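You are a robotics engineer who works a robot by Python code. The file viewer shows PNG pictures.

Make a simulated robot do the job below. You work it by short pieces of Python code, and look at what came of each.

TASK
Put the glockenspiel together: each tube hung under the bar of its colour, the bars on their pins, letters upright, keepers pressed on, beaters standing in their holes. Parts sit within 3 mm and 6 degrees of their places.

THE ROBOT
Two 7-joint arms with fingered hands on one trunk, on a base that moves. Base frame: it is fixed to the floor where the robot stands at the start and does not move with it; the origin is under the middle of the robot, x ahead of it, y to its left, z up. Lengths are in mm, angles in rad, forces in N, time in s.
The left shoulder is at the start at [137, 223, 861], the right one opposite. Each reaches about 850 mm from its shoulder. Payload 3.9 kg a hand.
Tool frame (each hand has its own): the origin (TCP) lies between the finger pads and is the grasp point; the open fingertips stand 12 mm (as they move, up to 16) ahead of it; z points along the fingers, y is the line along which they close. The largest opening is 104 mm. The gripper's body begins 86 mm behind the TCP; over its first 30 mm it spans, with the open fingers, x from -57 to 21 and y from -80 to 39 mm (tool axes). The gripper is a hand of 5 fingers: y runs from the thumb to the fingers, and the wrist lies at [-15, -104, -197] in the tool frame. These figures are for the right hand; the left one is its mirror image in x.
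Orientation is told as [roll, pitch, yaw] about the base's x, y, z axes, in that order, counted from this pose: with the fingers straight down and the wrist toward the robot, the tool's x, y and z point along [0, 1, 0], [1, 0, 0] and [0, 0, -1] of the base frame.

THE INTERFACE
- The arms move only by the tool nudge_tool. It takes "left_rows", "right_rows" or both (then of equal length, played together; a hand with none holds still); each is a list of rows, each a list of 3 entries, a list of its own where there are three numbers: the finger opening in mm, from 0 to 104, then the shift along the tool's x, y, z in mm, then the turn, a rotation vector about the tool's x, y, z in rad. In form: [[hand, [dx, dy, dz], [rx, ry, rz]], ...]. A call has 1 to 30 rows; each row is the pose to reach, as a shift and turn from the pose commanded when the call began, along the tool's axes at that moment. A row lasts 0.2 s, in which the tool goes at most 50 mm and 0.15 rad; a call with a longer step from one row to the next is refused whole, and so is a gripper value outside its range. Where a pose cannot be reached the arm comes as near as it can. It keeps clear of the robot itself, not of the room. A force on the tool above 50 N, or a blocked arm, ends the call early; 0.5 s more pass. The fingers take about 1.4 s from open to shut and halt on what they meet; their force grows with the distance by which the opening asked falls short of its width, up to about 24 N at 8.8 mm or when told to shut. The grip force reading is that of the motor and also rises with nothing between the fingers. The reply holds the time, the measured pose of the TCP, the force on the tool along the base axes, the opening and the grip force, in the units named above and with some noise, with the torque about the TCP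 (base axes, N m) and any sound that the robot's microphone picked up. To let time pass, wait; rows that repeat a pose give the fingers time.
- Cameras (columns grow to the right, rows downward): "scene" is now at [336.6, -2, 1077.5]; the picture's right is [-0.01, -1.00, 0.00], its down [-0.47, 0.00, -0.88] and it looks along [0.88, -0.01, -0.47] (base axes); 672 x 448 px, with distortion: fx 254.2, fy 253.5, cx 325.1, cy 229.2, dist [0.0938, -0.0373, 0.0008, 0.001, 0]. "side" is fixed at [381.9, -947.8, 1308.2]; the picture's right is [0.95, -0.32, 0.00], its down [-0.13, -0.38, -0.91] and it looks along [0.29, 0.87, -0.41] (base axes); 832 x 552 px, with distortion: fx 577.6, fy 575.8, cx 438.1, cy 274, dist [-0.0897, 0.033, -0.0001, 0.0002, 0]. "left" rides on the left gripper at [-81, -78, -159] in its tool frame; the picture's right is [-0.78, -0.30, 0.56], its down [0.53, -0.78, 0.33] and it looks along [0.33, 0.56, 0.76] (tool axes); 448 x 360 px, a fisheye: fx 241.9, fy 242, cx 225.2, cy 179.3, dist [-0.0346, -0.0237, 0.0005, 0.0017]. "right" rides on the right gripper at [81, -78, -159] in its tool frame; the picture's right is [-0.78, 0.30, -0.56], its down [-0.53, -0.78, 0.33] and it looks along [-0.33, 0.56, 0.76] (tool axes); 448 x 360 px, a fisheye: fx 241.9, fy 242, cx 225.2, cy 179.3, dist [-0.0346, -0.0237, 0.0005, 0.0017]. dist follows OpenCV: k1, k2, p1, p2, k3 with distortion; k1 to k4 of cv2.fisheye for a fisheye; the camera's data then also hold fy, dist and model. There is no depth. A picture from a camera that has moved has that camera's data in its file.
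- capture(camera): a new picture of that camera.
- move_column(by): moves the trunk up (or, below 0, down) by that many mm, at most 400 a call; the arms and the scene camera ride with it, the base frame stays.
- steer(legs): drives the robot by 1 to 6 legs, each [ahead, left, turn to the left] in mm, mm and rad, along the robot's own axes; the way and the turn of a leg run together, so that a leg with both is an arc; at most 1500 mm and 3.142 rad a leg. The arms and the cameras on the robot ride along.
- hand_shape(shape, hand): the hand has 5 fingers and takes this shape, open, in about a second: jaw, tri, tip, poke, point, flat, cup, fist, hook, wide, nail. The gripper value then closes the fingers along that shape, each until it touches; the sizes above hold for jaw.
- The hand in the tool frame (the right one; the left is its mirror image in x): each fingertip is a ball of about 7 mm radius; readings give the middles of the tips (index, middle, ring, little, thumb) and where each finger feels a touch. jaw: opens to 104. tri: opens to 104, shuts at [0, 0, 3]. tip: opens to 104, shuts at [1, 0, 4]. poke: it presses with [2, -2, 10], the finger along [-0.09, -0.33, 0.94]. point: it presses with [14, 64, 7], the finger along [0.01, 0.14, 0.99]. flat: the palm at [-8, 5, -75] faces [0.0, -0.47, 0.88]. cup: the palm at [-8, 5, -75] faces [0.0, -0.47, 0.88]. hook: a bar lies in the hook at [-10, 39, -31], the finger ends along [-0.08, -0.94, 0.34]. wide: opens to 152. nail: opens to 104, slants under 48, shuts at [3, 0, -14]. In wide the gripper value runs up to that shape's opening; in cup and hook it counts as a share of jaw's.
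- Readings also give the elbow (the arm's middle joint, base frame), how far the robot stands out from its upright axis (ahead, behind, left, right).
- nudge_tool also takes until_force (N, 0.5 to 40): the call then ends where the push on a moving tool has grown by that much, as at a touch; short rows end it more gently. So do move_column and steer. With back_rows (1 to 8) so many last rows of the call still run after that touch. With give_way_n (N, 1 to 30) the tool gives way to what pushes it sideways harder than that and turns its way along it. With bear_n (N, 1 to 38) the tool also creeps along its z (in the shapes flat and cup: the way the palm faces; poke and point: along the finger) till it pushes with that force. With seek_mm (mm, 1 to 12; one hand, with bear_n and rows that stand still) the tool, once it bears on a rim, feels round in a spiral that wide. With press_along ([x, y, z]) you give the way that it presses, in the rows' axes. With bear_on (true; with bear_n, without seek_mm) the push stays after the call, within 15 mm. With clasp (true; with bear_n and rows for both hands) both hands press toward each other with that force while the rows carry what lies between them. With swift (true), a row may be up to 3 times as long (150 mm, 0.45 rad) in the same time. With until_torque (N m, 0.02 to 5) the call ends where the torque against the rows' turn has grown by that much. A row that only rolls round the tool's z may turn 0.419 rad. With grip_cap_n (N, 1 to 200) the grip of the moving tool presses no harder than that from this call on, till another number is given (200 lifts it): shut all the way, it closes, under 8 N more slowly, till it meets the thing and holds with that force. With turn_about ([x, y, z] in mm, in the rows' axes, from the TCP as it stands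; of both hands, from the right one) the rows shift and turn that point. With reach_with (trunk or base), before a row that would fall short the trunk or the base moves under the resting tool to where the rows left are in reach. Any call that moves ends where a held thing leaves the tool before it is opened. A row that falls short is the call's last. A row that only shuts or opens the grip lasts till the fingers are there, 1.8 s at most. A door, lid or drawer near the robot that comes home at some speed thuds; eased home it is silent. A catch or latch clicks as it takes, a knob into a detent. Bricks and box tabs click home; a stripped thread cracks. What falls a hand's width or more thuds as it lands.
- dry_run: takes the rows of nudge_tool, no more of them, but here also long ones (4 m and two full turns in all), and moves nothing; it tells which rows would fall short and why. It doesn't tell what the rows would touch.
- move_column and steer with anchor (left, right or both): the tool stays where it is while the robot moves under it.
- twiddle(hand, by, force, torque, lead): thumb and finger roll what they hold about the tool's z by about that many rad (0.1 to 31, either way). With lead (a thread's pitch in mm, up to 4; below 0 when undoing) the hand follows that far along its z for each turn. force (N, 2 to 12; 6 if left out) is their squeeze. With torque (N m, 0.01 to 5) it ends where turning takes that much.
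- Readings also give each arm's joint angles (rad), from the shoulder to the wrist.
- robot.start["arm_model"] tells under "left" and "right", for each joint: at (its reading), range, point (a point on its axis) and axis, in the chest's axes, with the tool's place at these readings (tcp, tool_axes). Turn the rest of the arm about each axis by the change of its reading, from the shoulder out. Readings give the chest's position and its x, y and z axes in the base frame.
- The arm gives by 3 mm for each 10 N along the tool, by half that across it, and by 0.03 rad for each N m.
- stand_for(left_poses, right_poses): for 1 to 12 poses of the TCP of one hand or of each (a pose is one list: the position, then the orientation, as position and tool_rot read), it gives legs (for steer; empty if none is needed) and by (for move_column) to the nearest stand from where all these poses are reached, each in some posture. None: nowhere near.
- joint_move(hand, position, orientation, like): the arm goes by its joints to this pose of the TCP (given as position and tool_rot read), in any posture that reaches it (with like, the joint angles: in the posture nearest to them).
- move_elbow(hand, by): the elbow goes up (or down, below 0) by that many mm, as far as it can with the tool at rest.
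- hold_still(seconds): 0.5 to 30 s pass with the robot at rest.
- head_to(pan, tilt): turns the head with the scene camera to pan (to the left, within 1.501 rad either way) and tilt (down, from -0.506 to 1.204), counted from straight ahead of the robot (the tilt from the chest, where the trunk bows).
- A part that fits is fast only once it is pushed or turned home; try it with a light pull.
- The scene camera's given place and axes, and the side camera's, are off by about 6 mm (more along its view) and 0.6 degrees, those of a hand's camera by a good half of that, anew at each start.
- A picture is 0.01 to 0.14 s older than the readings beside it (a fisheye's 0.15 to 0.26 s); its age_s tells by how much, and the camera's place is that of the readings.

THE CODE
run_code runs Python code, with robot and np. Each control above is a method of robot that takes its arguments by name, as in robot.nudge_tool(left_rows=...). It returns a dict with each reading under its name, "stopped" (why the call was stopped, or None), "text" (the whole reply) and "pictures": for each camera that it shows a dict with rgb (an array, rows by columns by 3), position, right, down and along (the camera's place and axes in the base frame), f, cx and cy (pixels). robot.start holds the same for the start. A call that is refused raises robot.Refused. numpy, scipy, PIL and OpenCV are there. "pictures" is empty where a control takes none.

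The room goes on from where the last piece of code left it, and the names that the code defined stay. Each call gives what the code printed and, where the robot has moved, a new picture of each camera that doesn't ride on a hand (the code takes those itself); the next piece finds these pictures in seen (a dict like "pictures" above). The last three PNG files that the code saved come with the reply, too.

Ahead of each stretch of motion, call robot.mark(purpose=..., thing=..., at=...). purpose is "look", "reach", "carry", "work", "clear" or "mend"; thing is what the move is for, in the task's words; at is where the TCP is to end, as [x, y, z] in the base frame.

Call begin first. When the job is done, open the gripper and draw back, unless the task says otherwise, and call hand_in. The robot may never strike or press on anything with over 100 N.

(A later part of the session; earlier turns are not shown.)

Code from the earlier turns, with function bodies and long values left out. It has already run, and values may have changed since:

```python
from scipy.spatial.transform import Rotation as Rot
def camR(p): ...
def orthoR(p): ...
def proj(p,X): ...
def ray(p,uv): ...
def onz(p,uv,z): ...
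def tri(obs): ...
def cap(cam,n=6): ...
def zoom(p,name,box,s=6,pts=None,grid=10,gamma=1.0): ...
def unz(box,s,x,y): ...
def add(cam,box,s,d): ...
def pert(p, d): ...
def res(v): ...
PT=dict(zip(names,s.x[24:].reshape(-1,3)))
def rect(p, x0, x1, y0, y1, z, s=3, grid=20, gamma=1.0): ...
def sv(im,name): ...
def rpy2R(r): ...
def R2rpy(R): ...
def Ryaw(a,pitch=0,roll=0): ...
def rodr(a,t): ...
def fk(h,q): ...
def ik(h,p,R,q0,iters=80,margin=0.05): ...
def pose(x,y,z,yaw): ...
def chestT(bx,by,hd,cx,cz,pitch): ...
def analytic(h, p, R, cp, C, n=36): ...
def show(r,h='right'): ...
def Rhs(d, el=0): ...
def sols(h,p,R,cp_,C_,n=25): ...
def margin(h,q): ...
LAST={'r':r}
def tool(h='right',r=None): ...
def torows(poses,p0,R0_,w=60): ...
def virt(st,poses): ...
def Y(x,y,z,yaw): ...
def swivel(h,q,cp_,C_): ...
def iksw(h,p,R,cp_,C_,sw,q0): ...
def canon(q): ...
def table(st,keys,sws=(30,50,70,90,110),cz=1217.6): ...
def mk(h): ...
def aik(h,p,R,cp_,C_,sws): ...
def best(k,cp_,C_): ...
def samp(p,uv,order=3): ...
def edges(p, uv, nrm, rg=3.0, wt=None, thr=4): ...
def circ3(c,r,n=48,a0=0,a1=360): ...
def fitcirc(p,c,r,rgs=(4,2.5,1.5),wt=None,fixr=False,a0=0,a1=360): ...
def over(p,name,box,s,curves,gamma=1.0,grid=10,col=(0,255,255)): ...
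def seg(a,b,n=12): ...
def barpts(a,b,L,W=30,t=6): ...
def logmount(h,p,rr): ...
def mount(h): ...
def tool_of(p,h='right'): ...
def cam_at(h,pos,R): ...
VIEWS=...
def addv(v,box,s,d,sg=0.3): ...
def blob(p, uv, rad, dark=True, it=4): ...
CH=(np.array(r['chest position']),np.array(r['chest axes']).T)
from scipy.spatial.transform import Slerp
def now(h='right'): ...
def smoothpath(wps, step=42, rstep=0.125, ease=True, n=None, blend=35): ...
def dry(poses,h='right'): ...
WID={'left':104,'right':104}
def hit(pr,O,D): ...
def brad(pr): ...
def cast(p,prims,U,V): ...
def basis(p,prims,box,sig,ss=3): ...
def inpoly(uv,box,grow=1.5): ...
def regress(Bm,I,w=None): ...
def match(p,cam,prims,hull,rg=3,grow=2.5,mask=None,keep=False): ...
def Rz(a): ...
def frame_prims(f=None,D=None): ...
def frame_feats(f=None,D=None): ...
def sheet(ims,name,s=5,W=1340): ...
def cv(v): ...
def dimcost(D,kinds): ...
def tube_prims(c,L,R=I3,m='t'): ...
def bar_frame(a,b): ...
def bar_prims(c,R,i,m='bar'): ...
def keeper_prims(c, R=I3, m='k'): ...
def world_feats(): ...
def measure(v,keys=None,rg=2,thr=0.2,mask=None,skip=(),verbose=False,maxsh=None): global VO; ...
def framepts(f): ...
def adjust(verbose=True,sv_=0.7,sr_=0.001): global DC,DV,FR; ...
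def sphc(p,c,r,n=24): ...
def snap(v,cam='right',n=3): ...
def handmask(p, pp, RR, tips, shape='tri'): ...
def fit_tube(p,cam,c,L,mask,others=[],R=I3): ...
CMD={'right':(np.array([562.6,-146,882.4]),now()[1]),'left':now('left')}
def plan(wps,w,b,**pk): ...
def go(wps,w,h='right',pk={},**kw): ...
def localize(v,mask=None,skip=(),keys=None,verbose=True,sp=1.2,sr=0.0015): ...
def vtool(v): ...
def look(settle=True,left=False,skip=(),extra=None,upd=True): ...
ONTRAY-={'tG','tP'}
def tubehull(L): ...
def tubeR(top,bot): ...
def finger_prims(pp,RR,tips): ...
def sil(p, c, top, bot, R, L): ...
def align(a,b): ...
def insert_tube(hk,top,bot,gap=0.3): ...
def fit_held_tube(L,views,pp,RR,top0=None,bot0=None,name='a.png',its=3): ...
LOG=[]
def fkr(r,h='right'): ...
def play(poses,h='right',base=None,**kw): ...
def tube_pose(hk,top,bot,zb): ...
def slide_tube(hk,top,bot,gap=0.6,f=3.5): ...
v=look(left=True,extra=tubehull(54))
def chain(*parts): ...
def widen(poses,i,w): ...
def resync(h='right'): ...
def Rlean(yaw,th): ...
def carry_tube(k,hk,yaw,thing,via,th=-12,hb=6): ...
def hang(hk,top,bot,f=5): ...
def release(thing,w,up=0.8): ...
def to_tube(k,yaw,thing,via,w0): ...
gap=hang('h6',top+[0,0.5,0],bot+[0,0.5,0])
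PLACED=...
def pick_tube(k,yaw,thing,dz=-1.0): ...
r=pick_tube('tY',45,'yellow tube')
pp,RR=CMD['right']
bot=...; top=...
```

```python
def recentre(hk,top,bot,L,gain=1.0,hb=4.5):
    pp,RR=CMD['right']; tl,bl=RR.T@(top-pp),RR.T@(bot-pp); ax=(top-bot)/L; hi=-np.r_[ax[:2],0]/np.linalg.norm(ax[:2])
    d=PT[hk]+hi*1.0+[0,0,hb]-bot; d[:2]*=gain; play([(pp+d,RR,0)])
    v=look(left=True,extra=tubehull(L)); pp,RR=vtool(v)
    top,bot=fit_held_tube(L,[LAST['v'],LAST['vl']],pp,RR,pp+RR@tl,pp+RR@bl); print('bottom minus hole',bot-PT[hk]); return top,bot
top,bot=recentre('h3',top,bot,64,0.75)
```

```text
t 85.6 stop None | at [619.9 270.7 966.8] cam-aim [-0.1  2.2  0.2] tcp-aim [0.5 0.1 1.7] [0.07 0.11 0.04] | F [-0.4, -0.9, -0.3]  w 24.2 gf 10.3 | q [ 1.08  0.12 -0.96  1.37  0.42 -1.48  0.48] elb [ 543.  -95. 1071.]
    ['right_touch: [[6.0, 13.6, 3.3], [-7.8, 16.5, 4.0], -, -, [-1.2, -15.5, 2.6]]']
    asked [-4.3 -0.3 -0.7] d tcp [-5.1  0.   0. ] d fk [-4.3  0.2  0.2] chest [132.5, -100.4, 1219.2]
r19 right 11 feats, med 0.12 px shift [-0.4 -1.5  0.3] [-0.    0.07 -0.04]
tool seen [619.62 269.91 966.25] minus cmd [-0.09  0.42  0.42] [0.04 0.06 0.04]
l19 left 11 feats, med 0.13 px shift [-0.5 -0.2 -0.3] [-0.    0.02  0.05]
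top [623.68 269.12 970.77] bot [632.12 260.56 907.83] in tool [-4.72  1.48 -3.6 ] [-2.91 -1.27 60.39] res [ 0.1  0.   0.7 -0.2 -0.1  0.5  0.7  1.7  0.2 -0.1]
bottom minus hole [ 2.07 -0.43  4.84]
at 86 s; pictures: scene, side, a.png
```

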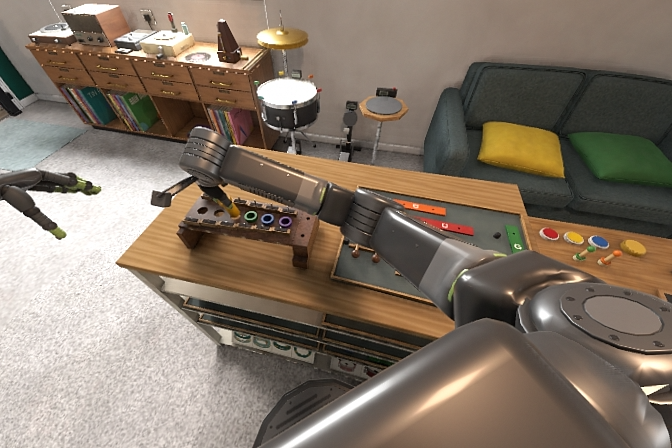

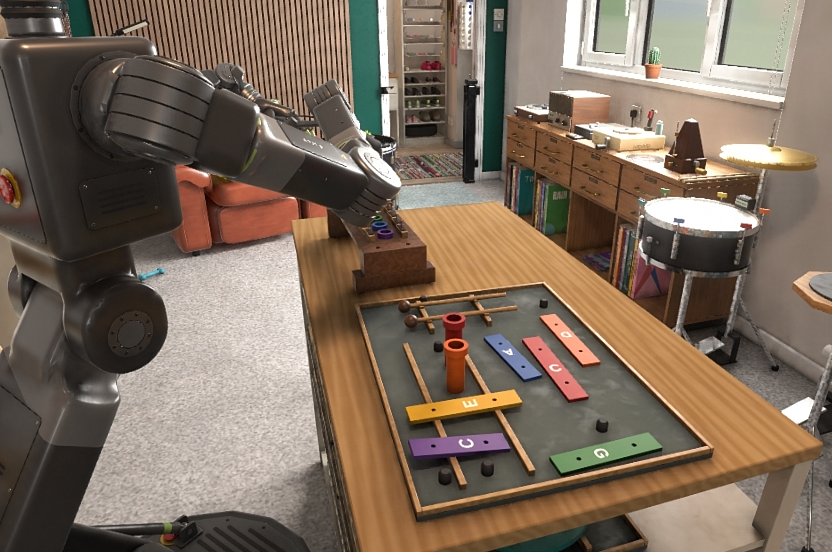

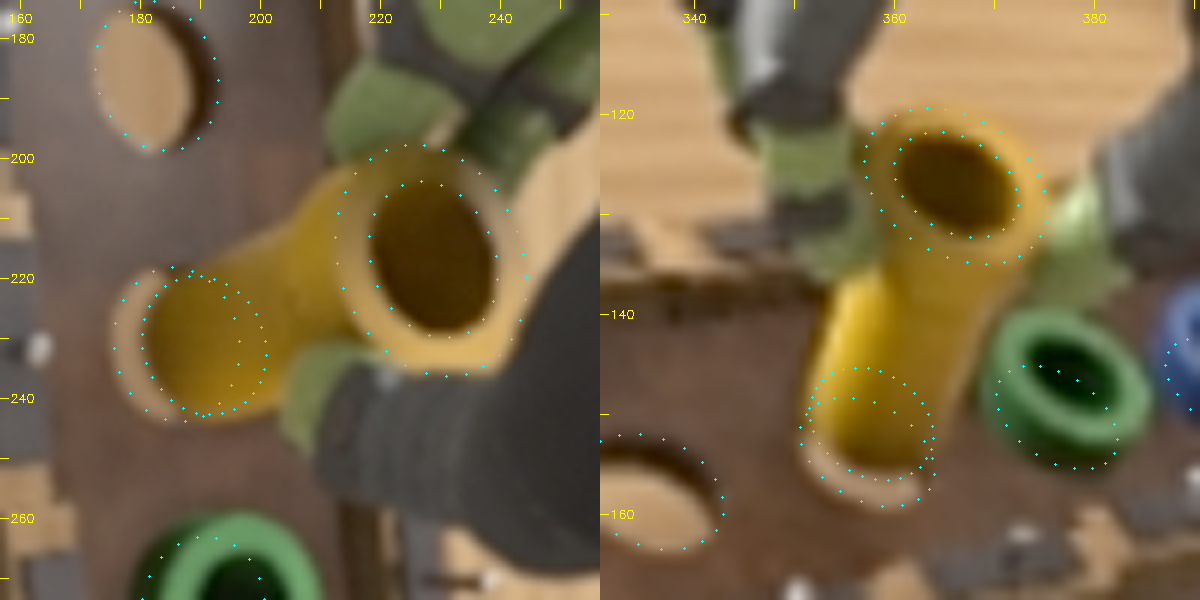

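```python
def chainR():
    Q=np.eye(3); Ms=[]; Qs=[]
    for b,t,r0,r1 in LOG:
        Qs.append(Q); Q=Q@(b[1].T@t[1]); Ms.append(tool('right',r1)[1]@Q.T)
    R0c=Rot.from_matrix(Ms).mean().as_matrix(); return R0c,Q,Qs,Ms
R0c,Q,Qs,Ms=chainR()
for (b,t,r0,r1),Qk,M in zip(LOG,Qs,Ms):
    d=t[0]-b[0]
    if np.linalg.norm(d)>100: print('err',(tool('right',r1)[0]-tool('right',r0)[0]-d).round(1),'predicted',(R0c@Qk@b[1].T@d-d).round(1),'rot err',np.degrees(Rot.from_matrix(M@R0c.T).as_rotvec()).round(2))
RC={'right':R0c@Q}
def torows(poses,p0,R0_,w=60,h='right'):
    Rc=RC.get(h,R0_); rows=[]
    for t in poses:
        p,R=t[0],t[1]; ww=t[2] if len(t)>2 else w
        rows.append([float(ww),(Rc.T@(np.array(p,float)-p0)).round(2).tolist(),Rot.from_matrix(R0_.T@R).as_rotvec().round(5).tolist()])
    return rows
def play(poses,h='right',base=None,**kw):
    b=base or CMD[h]; r0=LAST['r']
    r=robot.nudge_tool(**{h+'_rows':torows(poses,b[0],b[1],h=h)},**kw); LAST['r']=r
    pa,Ra=now(h); pr=tool(h,r)[0]; pm=(pa+pr)/2
    special=r['stopped'] or any(k in kw for k in('bear_n','seek_mm','give_way_n'))
    j=int(np.argmin([np.linalg.norm(t[0]-pm)+200*Rot.from_matrix(Ra@t[1].T).magnitude() for t in poses])) if r['stopped'] else -1
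    if h in RC: RC[h]=RC[h]@b[1].T@poses[j][1]
    CMD[h]=(pm,Ra) if special else (np.array(poses[-1][0],float),poses[-1][1]); WID[h]=poses[j][2]
    er=np.degrees(Rot.from_matrix(Ra@poses[-1][1].T).as_rotvec())
    print('t %.1f'%r['clock'],'STOP '+r['stopped'][:110] if r['stopped'] else '','| at',pm.round(1),'off aim',(pm-poses[-1][0]).round(1),er.round(2),'| F',r[h+'_force'],r.get(h+'_mean force',''),'w',r[h+'_grip_width'],'gf',r[h+'_grip_force'],'| q',np.round(r[h+'_joint angles'],2),'elb z',round(r[h+'_elbow'][2]))
    known=('clock','left','right_','right joints','trunk','robot x','stands','chest','head','stopped in')
    ex=[l for l in r['text'].split('\n') if not l.startswith(known) or 'touch' in l]
    if ex: print('   ',ex)
    LOG.append((b,poses[j],r0,r)); return r
gap=hang('h3',top,bot)
if gap<8:
    r=release('yellow tube',33); PLACED+=tube_prims(PT['h3']+[0,0,10],64,m='pY')
    r=to_tube('tO',70,'orange tube',[([630,100,990],Ryaw(64)),(PT['tO']+[3,50,88],Ryaw(70))],33)
    p=snap('tmp'); pp,RR=tool_of(VIEWS['tmp'][1]); m=fit_tube(p,'right',PT['tO'],71.5,handmask(p,pp,RR,r['right_fingertips'])); print(m and m[:2],PT['tO'])
    pl=snap('tmp','left')
    sv(np.hstack([over(p,None,(150,170,270,290),5,[circ3(PT['tO'],16,30)],gamma=0.7),zoom(pl,None,(345,115,420,190),8,gamma=0.7)]),'a.png')
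```

```text
err [-1.4 -0.3 -1.7] predicted [-2.2  0.4  0.2] rot err [-0.05  0.14 -0.04]
err [-0.4 -0.8 -1.4] predicted [-0.7  0.   0.3] rot err [-0.08  0.14  0.  ]
err [-1.7 -0.5  1.9] predicted [-0.9  0.2  0.4] rot err [-0.18  0.18 -0.12]
err [ 0.1  0.2 -0.9] predicted [-0.2 -0.2  0.6] rot err [ 0.09  0.03 -0.06]
err [-4.1 -2.   2.3] predicted [-0.8 -0.3 -0.3] rot err [ 0.13 -0.25 -0.11]
err [ 5.2 -1.2 -1.6] predicted [ 0.1  0.2 -1.2] rot err [-0.01 -0.19 -0.01]
t 89.0  | at [624.4 261.2 917. ] off aim [-1.1 -1.1  2. ] [-0.05  0.33  0.02] | F [1.1, 0.7, 2.5]  w 24.7 gf 10.4 | q [ 0.95  0.21 -0.91  1.4   0.48 -1.27  0.5 ] elb z 1033
    ['right_touch: [[6.4, 14.5, 2.7], [-8.4, 16.1, 3.6], -, -, [-0.7, -15.9, 5.2]]']
collar above deck 5.8 [0. 0.]
t 90.6  | at [624.1 260.8 916.7] off aim [-1.3 -1.5  0.9] [-0.18  0.41  0.04] | F [1.3, 0.0, 2.5]  w 33.6 gf 0.2 | q [ 0.95  0.21 -0.91  1.4   0.49 -1.28  0.5 ] elb z 1033
    ['right_touch: [-, -, -, -, [2.6, -27.6, 12.1]]']
t 95.4  | at [ 614.3 -313.   928.7] off aim [-6.1  1.3  2.3] [ 0.04  0.03 -0.16] | F [0.1, 0.0, -0.3]  w 49.2 gf 0.0 | q [ 0.92  2.07 -1.54  2.11  2.29 -0.46 -1.1 ] elb z 1303
(array([ 618.74, -314.66,  900.45]), np.float64(0.06718515930531198)) [ 620.4  -314.3   900.45]
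at 95 s; pictures: scene, side, a.png
```

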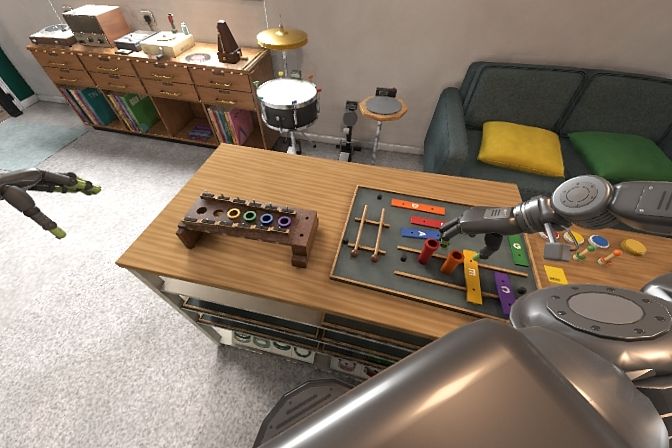

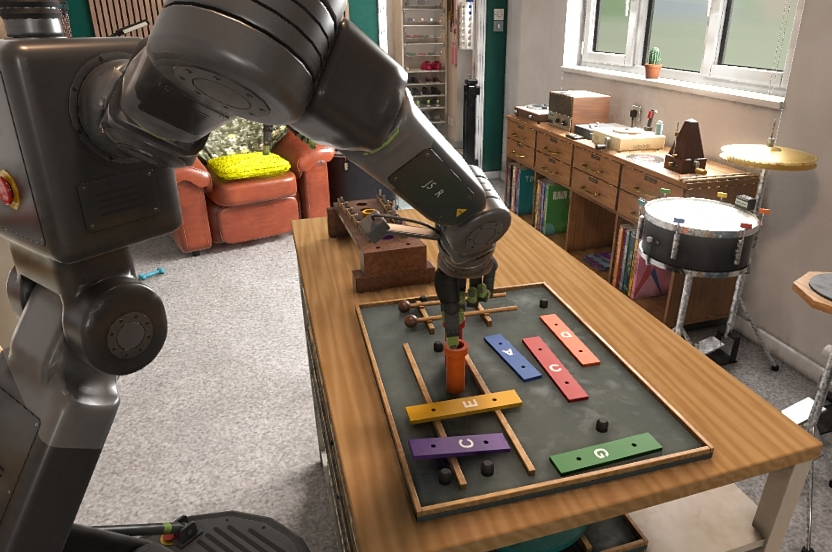

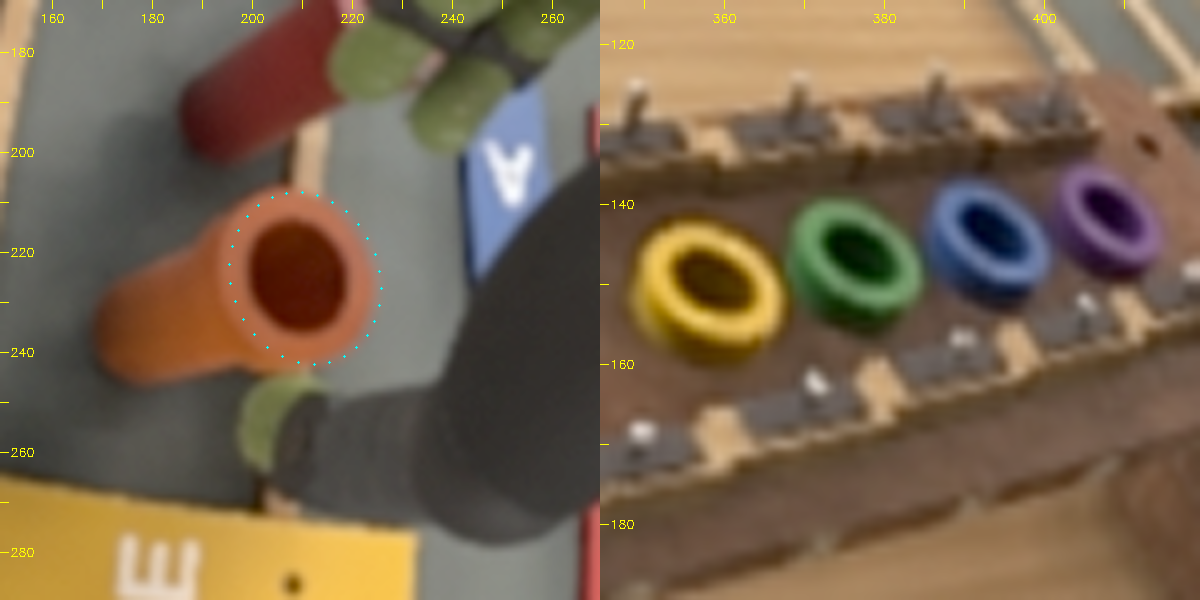

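```python
def dry(poses,h='right'):
    b=CMD[h]; return robot.dry_run(**{h+'_rows':torows(poses,b[0],b[1],h=h)})['text'].split('\n')[0]
resync()
o=PT['tO'];rd=PT['tR']
print(dry([(o+[0,0,22],Ryaw(22)),(o,Ryaw(22)),(o+[0,0,100],Ryaw(25)),(np.array([625,-200,1025.]),Ryaw(35)),(np.array([630,100,1025.]),Rlean(54,-6)),(PT['h2']+[-12,8,122],Rlean(58,-12)),(PT['h2']+[-12,8,76],Rlean(58,-12)),(PT['h2']+[0,0,12],Ryaw(58))]))
print(dry([(rd+[0,0,22],Ryaw(70)),(rd,Ryaw(70)),(rd+[0,0,70],Ryaw(70)),(np.array([635,-150,1030.]),Ryaw(70)),(np.array([630,100,1035.]),Rlean(64,-6)),(PT['h1']+[-14,8,130],Rlean(62,-12)),(PT['h1']+[-14,8,85],Rlean(62,-12)),(PT['h1']+[0,0,12],Ryaw(62))]))
print(LAST['r']['right_elbow'],swivel('right',np.array(LAST['r']['right_joint angles']),*CH))
```

```text
every row is in reach
every row is in reach
[393.5, -558.6, 1303.4] (np.float64(123.37454995723486), array([ 392.62, -559.53, 1303.42]))
at 95 s; pictures: scene, side
```

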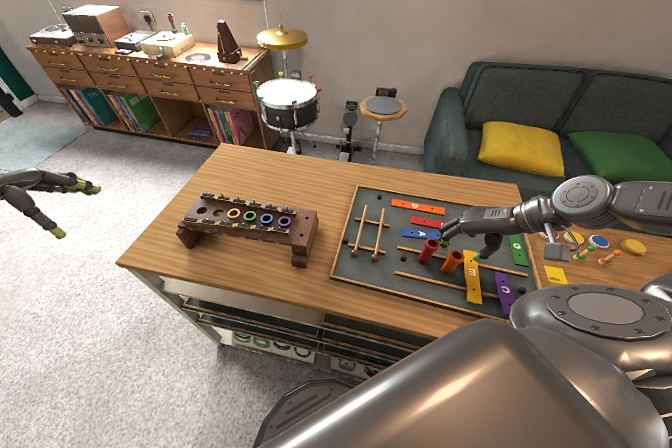

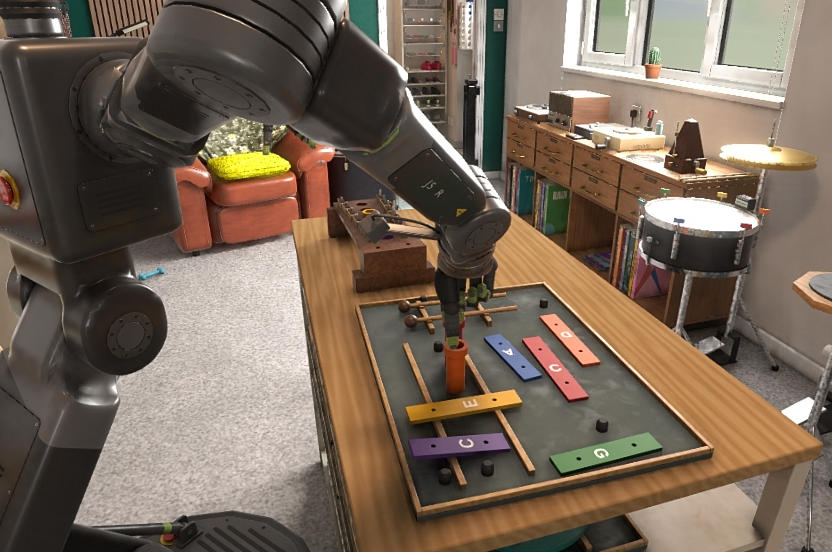

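```python
robot.mark(purpose='reach',thing='orange tube',at=(o-[0,0,1]).round(1).tolist())
r=go([(o+[0,0,25],Ryaw(22))],50)
r=pick_tube('tO',22,'orange tube',dz=0)
if 'touch' in r['text'] and 22<r['right_grip_width']<33:
    a=CMD['right'][0]
    top,bot=carry_tube('tO','h2',58,'orange tube',[(a+[8,-2,75],Ryaw(24)),([660,-260,1020],Ryaw(38)),([650,-60,1025],Rlean(52,-4))])
```

```text
t 97.6  | at [ 624.9 -315.3  923.7] off aim [ 4.5 -1.  -1.8] [-0.06  0.4   0.09] | F [0.5, -0.7, -0.2]  w 49.2 gf 0.0 | q [-0.11  2.27 -1.03  2.36  2.62  0.49 -0.48] elb z 1416
t 100.2  | at [ 620.7 -314.   900.5] off aim [0.  0.2 0.1] [0.23 0.06 0.18] | F [0.3, 0.0, 0.0] [0.18, 0.46, 0.32] w 25.2 gf 7.3 | q [-0.18  2.19 -1.01  2.35  2.62  0.57 -0.52] elb z 1388
    ['right_touch: [[5.9, 13.6, 3.6], [-5.9, 13.5, 3.7], -, -, [0.9, -17.1, 3.8]]']
[[9.4, 18.6, 3.8], [-9.3, 18.2, 3.9], [-24.7, -7.7, -60.4], [-36.1, -7.1, -65.5], [1.0, -22.2, 3.5]]
t 103.1  | at [ 654.9 -157.4 1019.3] off aim [  37.2 -474.    40.4] [  6.74   7.53 -12.51] | F [0.1, -1.0, -1.2]  w 23.1 gf 7.0 | q [-0.22  2.56 -0.43  2.33  2.84  0.18 -0.54] elb z 1475
    ['right_touch: [[6.0, 14.0, 4.2], [-5.9, 13.1, 4.0], -, -, [2.2, -17.2, 3.3]]', 'right hand out of reach, approached as far as the arm can: row 8 (row 8: joint 2, 5 at its end (1 is at the shoulder); short by 21.0 mm and 0.017 rad)']
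r20 right 17 feats, med 0.15 px shift [-0.5  0.7  0.1] [ 0.   -0.08 -0.08]
tool seen [ 654.13 -155.7  1019.14] minus cmd [  36.46 -472.31   40.21] [  6.68   7.59 -12.44]
l20 left 20 feats, med 0.12 px shift [ 0.8 -2.  -0.6] [0.02 0.03 0.09]
top [ 656.37 -157.83 1016.03] bot [ 656.73 -159.36  944.32] in tool [-2.98  0.03  3.21] [-1.9  -1.5  74.92] res [ 0.   0.   0.6 -0.4  2.4  1.6  0.5 -1.4]
bottom minus hole [  26.98 -467.24   41.33]
at 104 s; pictures: scene, side, a.png
```

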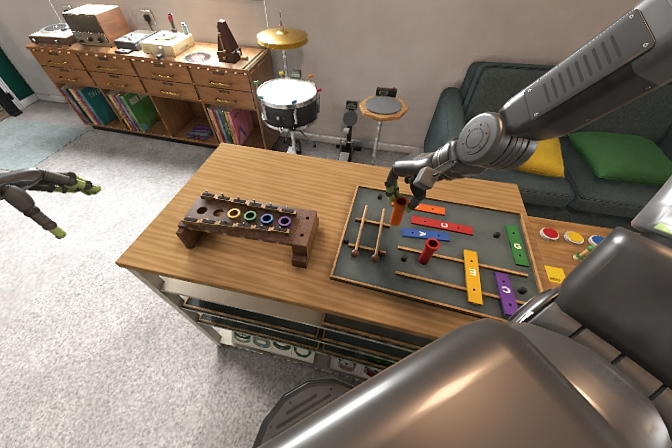

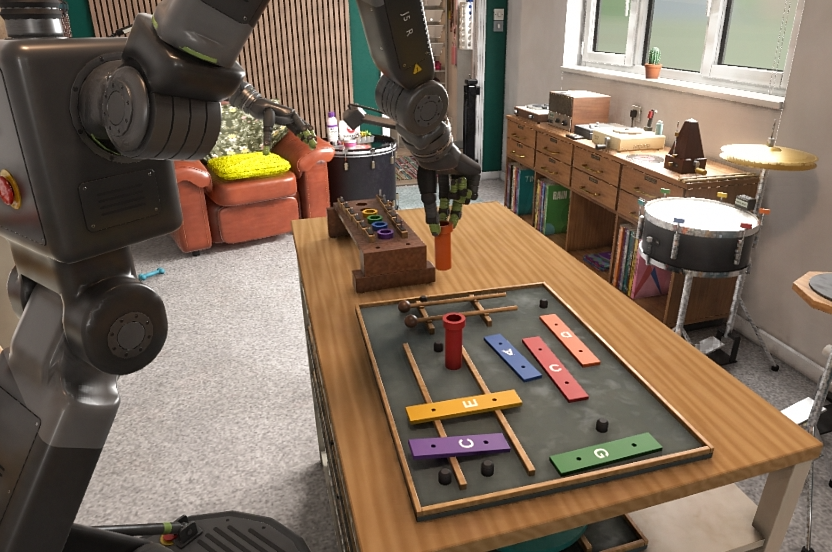

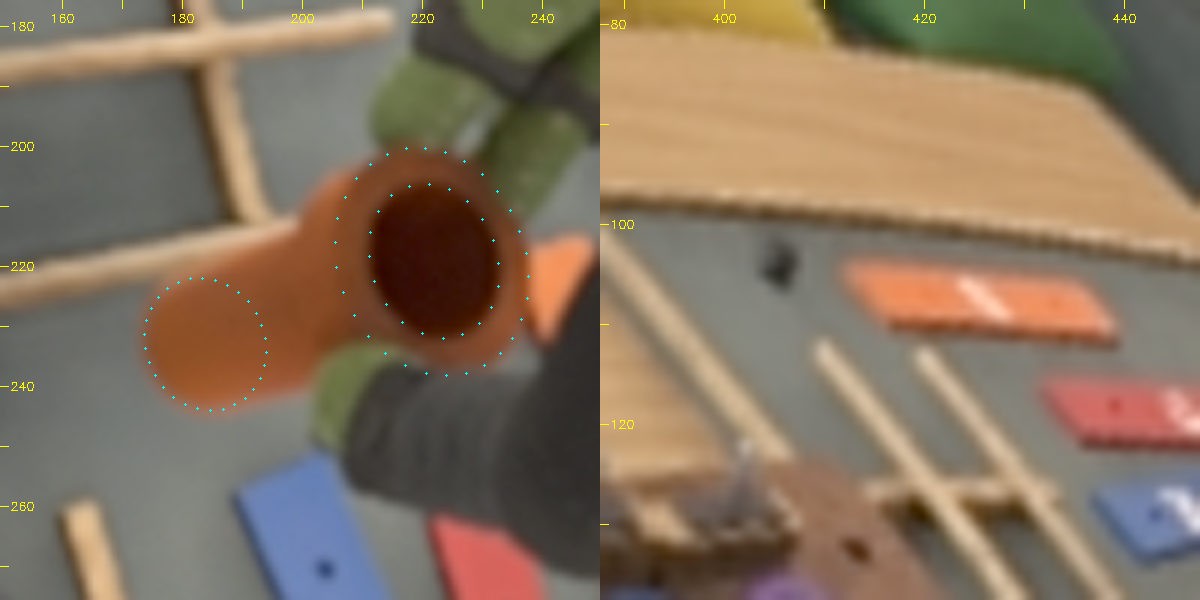

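```python
robot.mark(purpose='mend',thing='orange tube',at=CMD['right'][0].round(1).tolist())
r=robot.move_elbow(hand='right',by=-390); LAST['r']=r; print(r['stopped'],r['right_joint angles'],r['right_elbow'],r['right_position'],r['right_grip_width'],[l for l in r['text'].split('\n') if 'touch' in l or 'elbow' in l])
resync(); RC['right']=CMD['right'][1]
L=71.5;h=PT['h2'];R=Rlean(58,-12); tgt=h+[0,0,6]-R@[-2,-1,74]
wps=[([645,-20,1027],Rlean(52,-4)),([tgt[0],tgt[1]-25,1027],R),(tgt+[0,0,18],R),(tgt,R)]
print(dry(plan(wps,0,CMD['right'],blend=30)))
```

```text
None [-0.223, 2.56, -0.433, 2.332, 2.84, 0.182, -0.539] [479.7, -353.1, 1479.0] [654.9, -158.0, 1019.4] 23.1 ['left_elbow: [115.6, 410.0, 1165.7]', 'right_touch: [[5.7, 13.6, 4.1], [-6.4, 12.9, 4.4], -, -, [0.1, -17.1, 2.8]]', 'right_elbow: [479.7, -353.1, 1479.0]']
right hand would fall short: row 2, 3, 4, 5, 6, 7, 8, 9, 10, 11, 12, 13, 14, 15 (row 2: joint 2, 5 at its end (1 is at the shoulder); short by 29.0 mm and 0.017 rad; another posture of the arm reaches the last pose; with reach_with the robot looks for a place from which the rows are in reach)
at 104 s; pictures: scene, side
```

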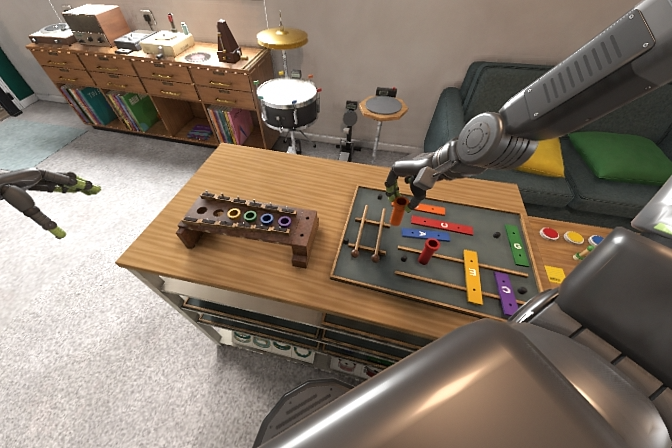

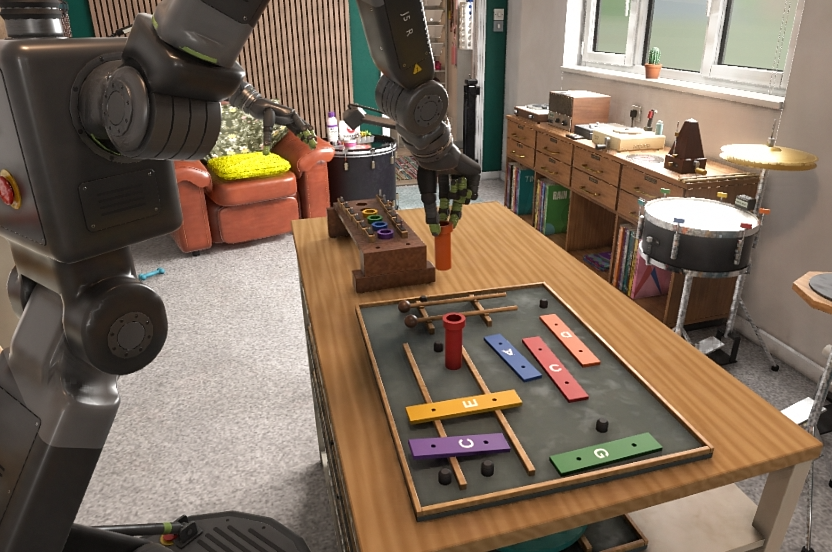

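```python
q0=np.array(LAST['r']['right_joint angles'])
for e,yw,sw in [((625,290,1050),Rlean(58,-12),55),((640,0,1040),Ryaw(60),55),((630,200,1050),Ryaw(60),70)]:
    qt=aik('right',np.array(e,float),yw,*CH,[sw])[0]; print(e,qt)
    for t in np.linspace(0,1,9)[1:-1]:
        P,R,pts,_=fk('right',q0+(qt-q0)*t); Pw=CH[0]+CH[1]@P; Rw=CH[1]@R; print('   ',Pw.round(),(Pw+Rw@[0,0,75]).round(),'tilt %.0f'%np.degrees(np.arccos(-Rw[2,2])),'elbow',(CH[0]+CH[1]@pts[3]).round())
```

```text
(625, 290, 1050) [ 1.3   0.07 -1.    1.24  0.58 -1.52  0.47]
    [ 674. -158. 1026.] [ 672. -144.  952.] tilt 10 elbow [ 479. -448. 1414.]
    [ 690. -152. 1009.] [ 682. -130.  938.] tilt 18 elbow [ 488. -502. 1325.]
    [ 701. -124.  974.] [688. -99. 905.] tilt 22 elbow [ 509. -509. 1228.]
    [708. -67. 938.] [690. -44. 868.] tilt 22 elbow [ 538. -468. 1142.]
    [707.  17. 917.] [688.  33. 846.] tilt 19 elbow [ 569. -388. 1084.]
    [696. 114. 926.] [681. 122. 853.] tilt 13 elbow [ 589. -282. 1066.]
    [671. 210. 971.] [667. 208. 896.] tilt 3 elbow [ 586. -170. 1087.]
(640, 0, 1040) [ 0.79  0.89 -0.49  2.12  1.04 -1.56  0.42]
    [ 622. -142. 1020.] [ 613. -134.  946.] tilt 9 elbow [ 478. -421. 1438.]
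    [ 596. -131. 1020.] [ 579. -120.  948.] tilt 16 elbow [ 481. -470. 1387.]
    [ 579. -123. 1016.] [ 558. -113.  945.] tilt 19 elbow [ 489. -501. 1326.]
    [ 575. -113. 1008.] [ 553. -105.  937.] tilt 18 elbow [ 502. -511. 1261.]
    [ 584.  -97. 1001.] [565. -92. 929.] tilt 15 elbow [ 519. -499. 1199.]
    [ 601.  -71. 1001.] [588. -70. 927.] tilt 10 elbow [ 540. -468. 1144.]
    [ 622.  -38. 1013.] [616. -38. 938.] tilt 5 elbow [ 561. -418. 1102.]
(630, 200, 1050) [ 1.37  0.49 -1.17  1.62  1.   -1.36  0.65]
    [ 660. -160. 1028.] [ 656. -147.  954.] tilt 11 elbow [ 471. -440. 1427.]
    [ 662. -153. 1020.] [ 650. -131.  950.] tilt 20 elbow [ 475. -496. 1356.]
    [ 659. -130. 1001.] [ 640. -103.  933.] tilt 26 elbow [ 491. -516. 1275.]
    [656. -85. 979.] [630. -59. 913.] tilt 29 elbow [ 519. -499. 1199.]
    [652. -23. 965.] [624.  -2. 899.] tilt 28 elbow [ 555. -448. 1143.]
    [648.  50. 969.] [622.  63. 900.] tilt 23 elbow [ 589. -371. 1117.]
    [642. 126. 996.] [626. 132. 923.] tilt 13 elbow [ 612. -281. 1124.]
at 104 s; pictures: none, as the robot has not moved
```

```python
def jmove(pos,R,sw,like=None):
    pos=np.array(pos,float); qt=aik('right',pos,R,*CH,[sw])[0] if like is None else np.array(like)
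    r=robot.joint_move(hand='right',position=pos.tolist(),orientation=R2rpy(R).tolist(),like=qt.tolist()); LAST['r']=r
    CMD['right']=(pos,R); RC['right']=R; print('t',r['clock'],r['stopped'],r['right_position'],r['right_joint angles'],r['right_elbow'],r['right_grip_width'],[l for l in r['text'].split('\n') if 'touch' in l]); return r
_go=go
def go(wps,w,h='right',pk={},check=True,**kw):
    poses=plan(wps,w,CMD[h],**pk); assert len(poses)<=30,len(poses)
    if check:
        d=dry(poses,h); assert d.startswith('every row'),d
    return play(poses,h,**kw)
r=jmove((640,0,1040),Ryaw(60),55)
robot.mark(purpose='carry',thing='orange tube',at=(h+[0,0,10]).round(1).tolist())
r=go([([tgt[0],tgt[1]-25,1030],R),(tgt+[0,0,18],R),(tgt,R)],0,pk=dict(blend=30))
v=look(left=True,extra=tubehull(L+3)); pp,RR=vtool(v)
top,bot=fit_held_tube(L,[LAST['v'],LAST['vl']],pp,RR); top,bot=fit_held_tube(L,[LAST['v'],LAST['vl']],pp,RR,top,bot); print('bottom minus hole',bot-h)
```

```text
Traceback (most recent call last):
  File "code61", line 12, in <module>
    r=jmove((640,0,1040),Ryaw(60),55)
  File "code61", line 4, in jmove
    r=robot.joint_move(hand='right',position=pos.tolist(),orientation=R2rpy(R).tolist(),like=qt.tolist()); LAST['r']=r
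Refused: it found no way there; nothing moved
at 104 s; pictures: scene, side
```

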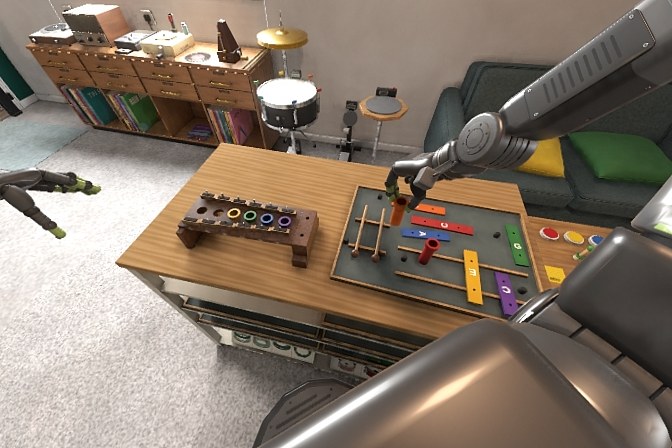

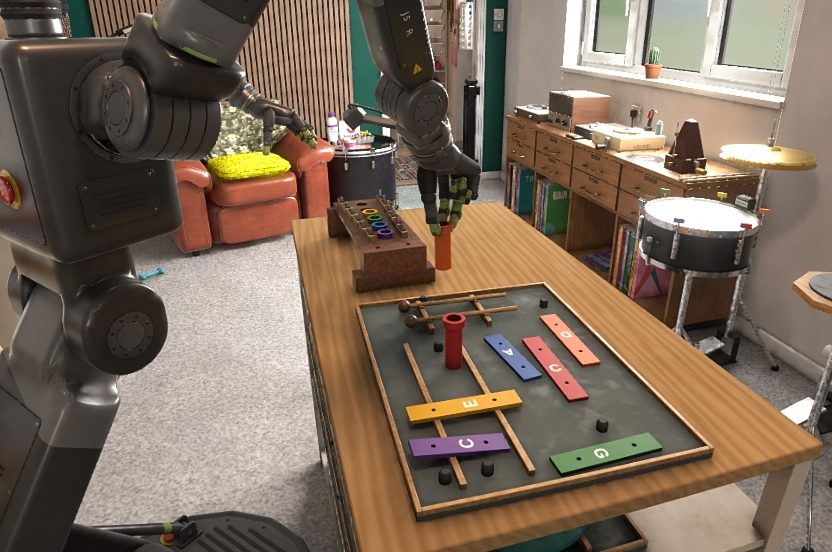

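```python
def jclear(e,Rt,sw):
    q0=np.array(LAST['r']['right_joint angles']); qt=aik('right',np.array(e,float),Rt,*CH,[sw])[0]; o=[]
    for t in np.linspace(0,1,21):
        P,R_,pts,_=fk('right',q0+(qt-q0)*t); o.append(CH[0]+CH[1]@(P+R_@[0,0,75]))
    o=np.array(o); return qt,o[o[:,2].argmin()].round()
ok=False
for e,yw,sw in [((660,-30,1040),60,60),((680,-80,1040),60,65),((680,-120,1030),55,70),((650,-10,1060),65,70),((700,-150,1030),50,60),((700,-100,1040),70,75)]:
    qt,low=jclear(e,Ryaw(yw),sw); print(e,qt,low)
    if low[2]<915: continue
    robot.mark(purpose='mend',thing='orange tube',at=list(e))
    try: r=jmove(e,Ryaw(yw),sw); ok=True; break
    except robot.Refused as ex: print('refused',ex)
```

```text
(660, -30, 1040) [ 0.76  1.02 -0.46  2.1   1.14 -1.46  0.36] [594. -92. 937.]
refused it found no way there; nothing moved
(680, -80, 1040) [ 0.59  1.18 -0.31  2.09  1.26 -1.36  0.25] [ 655. -161.  944.]
t 108.3 None [681.6, -80.1, 1039.9] [0.588, 1.201, -0.314, 2.094, 1.272, -1.346, 0.25] [551.9, -443.2, 1124.5] 23.6 ['right_touch: [[5.9, 13.6, 4.5], [-6.8, 12.7, 3.7], -, -, [0.7, -16.9, 2.3]]']
at 108 s; pictures: scene, side
```

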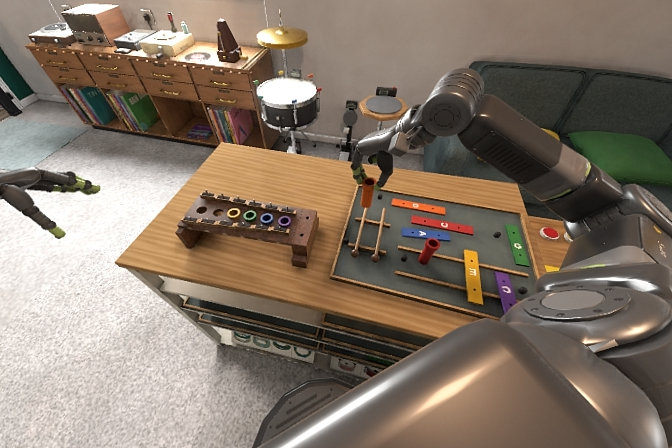

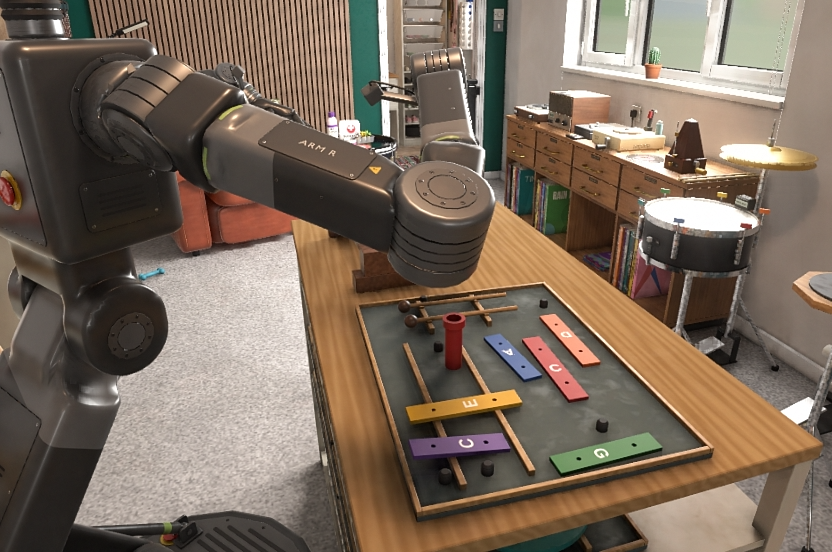

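```python
resync(); robot.mark(purpose='carry',thing='orange tube',at=(h+[0,0,10]).round(1).tolist())
r=go([([tgt[0],tgt[1]-25,1028],R),(tgt+[0,0,19],R),(tgt+[0,0,1],R)],0,pk=dict(blend=30))
v=look(left=True,extra=tubehull(L+3)); pp,RR=vtool(v)
top,bot=fit_held_tube(L,[LAST['v'],LAST['vl']],pp,RR); top,bot=fit_held_tube(L,[LAST['v'],LAST['vl']],pp,RR,top,bot); print('bottom minus hole',bot-h)
```

```text
t 111.5  | at [614.2 319.4 982.8] off aim [-1.4  1.5  0.8] [-0.04 -0.21 -0.18] | F [0.0, 0.1, -0.3]  w 23.7 gf 7.3 | q [ 1.1   0.   -0.88  1.22  0.35 -1.48  1.12] elb z 1077
    ['right_touch: [[5.8, 13.1, 4.1], [-7.5, 12.6, 4.5], -, -, [0.6, -17.5, 3.1]]']
r21 right 10 feats, med 0.14 px shift [ 0.1 -0.8 -0.1] [-0.04  0.11 -0.03]
tool seen [614.01 318.95 982.65] minus cmd [-1.56  1.03  0.69] [-0.14 -0.37 -0.16]
l21 left 14 feats, med 0.13 px shift [ 1.5 -1.5 -0.2] [-0.01  0.02 -0.02]
top [613.44 316.54 982.31] bot [605.18 330.48 912.41] in tool [-1.98 -1.51 -0.06] [-1.37 -1.73 71.69] res [ 0.2 -0.1 -0.3  0.2 -0.2  0.8 -0.  -1.1  0.5  0.4]
top [613.63 316.61 981.95] bot [605.33 330.46 912.11] in tool [-2.08 -1.3   0.29] [-1.52 -1.59 71.96] res [ 0.2 -0.7 -0.2  0.3  1.3  1.7 -0.3 -1.   0.4 -0.2]
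bottom minus hole [-24.42  22.58   9.12]
at 112 s; pictures: scene, side, a.png
```

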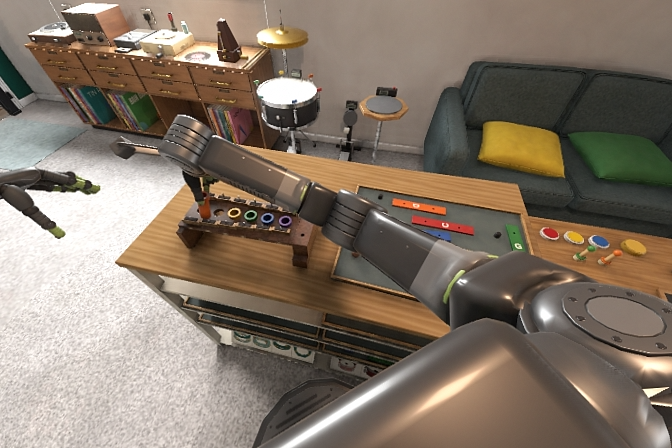

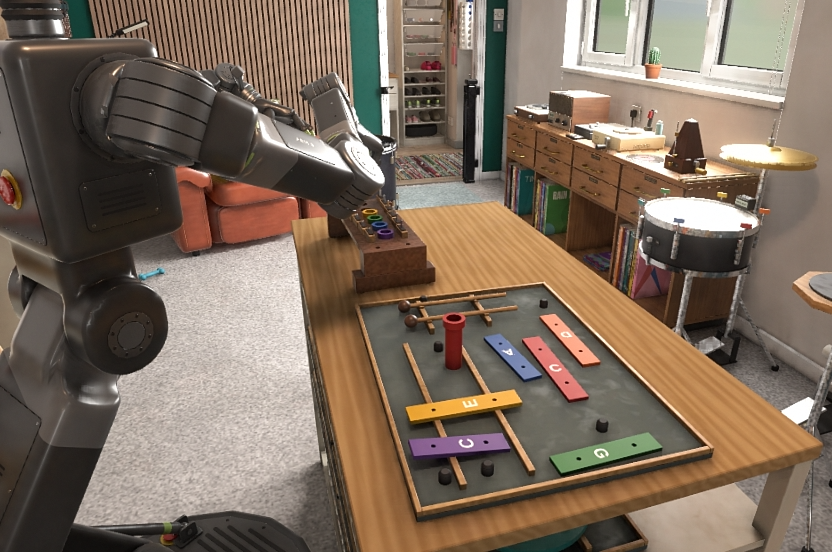

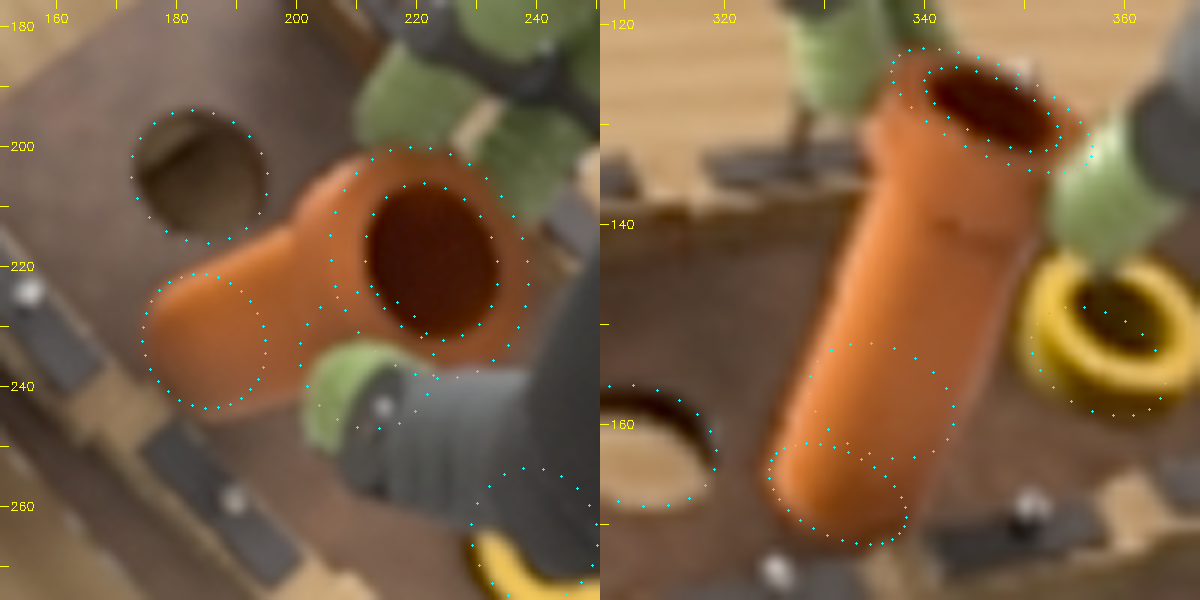

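```python
def reaim(hk,top,bot,L,Rt,hb=6):
    pp,RR=CMD['right']; tl,bl=RR.T@(top-pp),RR.T@(bot-pp); sl=Slerp([0,1],Rot.from_matrix([RR,Rt])); e=PT[hk]+[0,0,hb]; rows=[]
    for t in(0.12,0.33,0.55,0.77,0.93,1):
        Ri=sl(t).as_matrix(); rows.append((bot+(e-bot)*t+[0,0,5*np.sin(np.pi*t)]-Ri@bl,Ri,0))
    play(rows); v=look(left=True,extra=tubehull(L+3)); pp,RR=vtool(v)
    top,bot=fit_held_tube(L,[LAST['v'],LAST['vl']],pp,RR,pp+RR@tl,pp+RR@bl); print('bottom minus hole',bot-PT[hk]); return top,bot
robot.mark(purpose='mend',thing='orange tube',at=(h+[0,0,10]).round(1).tolist())
top,bot=reaim('h2',top,bot,71.5,Rlean(58,-12))
```

```text
Traceback (most recent call last):
  File "code64", line 9, in <module>
    top,bot=reaim('h2',top,bot,71.5,Rlean(58,-12))
            ~~~~~^^^^^^^^^^^^^^^^^^^^^^^^^^^^^^^^^
  File "code64", line 6, in reaim
    play(rows); v=look(left=True,extra=tubehull(L+3)); pp,RR=vtool(v)
    ~~~~^^^^^^
  File "code56", line 20, in play
    r=robot.nudge_tool(**{h+'_rows':torows(poses,b[0],b[1],h=h)},**kw); LAST['r']=r
Refused: row 2 steps farther than a row can; nothing moved
at 112 s; pictures: scene, side
```

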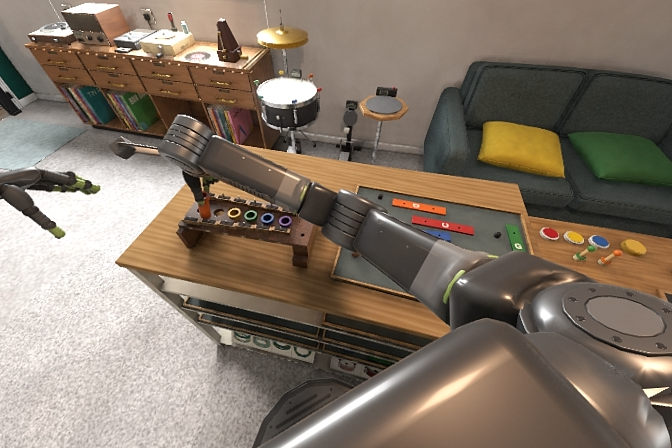

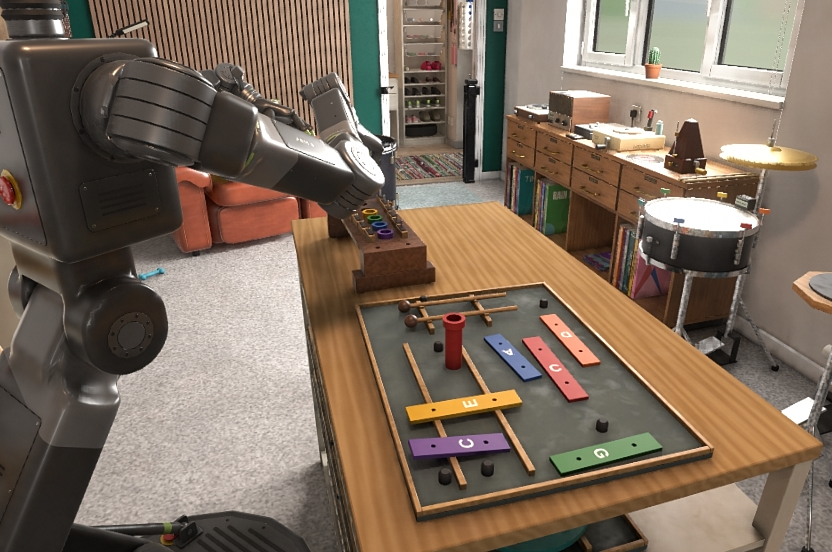

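```python
print(np.degrees(R2rpy(CMD['right'][1])))
def shift_tube(hk,top,bot,L,hb=5.5):
    pp,RR=CMD['right']; tl,bl=RR.T@(top-pp),RR.T@(bot-pp); d=PT[hk]+[0,0,hb]-bot
    play([(pp+d*t,RR,0) for t in(0.3,0.8,1)]); v=look(left=True,extra=tubehull(L+3)); pp,RR=vtool(v)
    top,bot=fit_held_tube(L,[LAST['v'],LAST['vl']],pp,RR,pp+RR@tl,pp+RR@bl); print('bottom minus hole',bot-PT[hk]); return top,bot
top,bot=shift_tube('h2',top,bot,71.5)
```

```text
[12.49  1.21 24.67]
t 113.4  | at [639.6 296.4 975.8] off aim [ 1.1  0.  -3.3] [0.15 0.06 0.05] | F [-0.3, 0.2, -0.3]  w 23.8 gf 7.2 | q [ 1.08  0.08 -0.87  1.26  0.39 -1.46  1.09] elb z 1072
    ['right_touch: [[6.1, 13.7, 3.5], [-7.7, 13.4, 3.8], -, -, [1.7, -16.8, 3.3]]']
r22 right 12 feats, med 0.13 px shift [ 0.4 -0.8  1.1] [-0.01  0.09 -0.07]
tool seen [640.35 295.86 977.5 ] minus cmd [ 1.92 -0.51 -1.53] [0.08 0.04 0.02]
l22 left 17 feats, med 0.13 px shift [ 1.1 -1.   0.2] [-0.    0.02 -0.05]
top [639.87 293.49 976.98] bot [631.45 307.46 907.15] in tool [-2.03 -1.42  0.11] [-1.42 -1.75 71.82] res [ 0.2 -0.3 -0.2 -0.   0.5  1.2  0.4 -0.6  0.4  0.1]
bottom minus hole [ 1.7  -0.42  4.16]
at 114 s; pictures: scene, side, a.png
```

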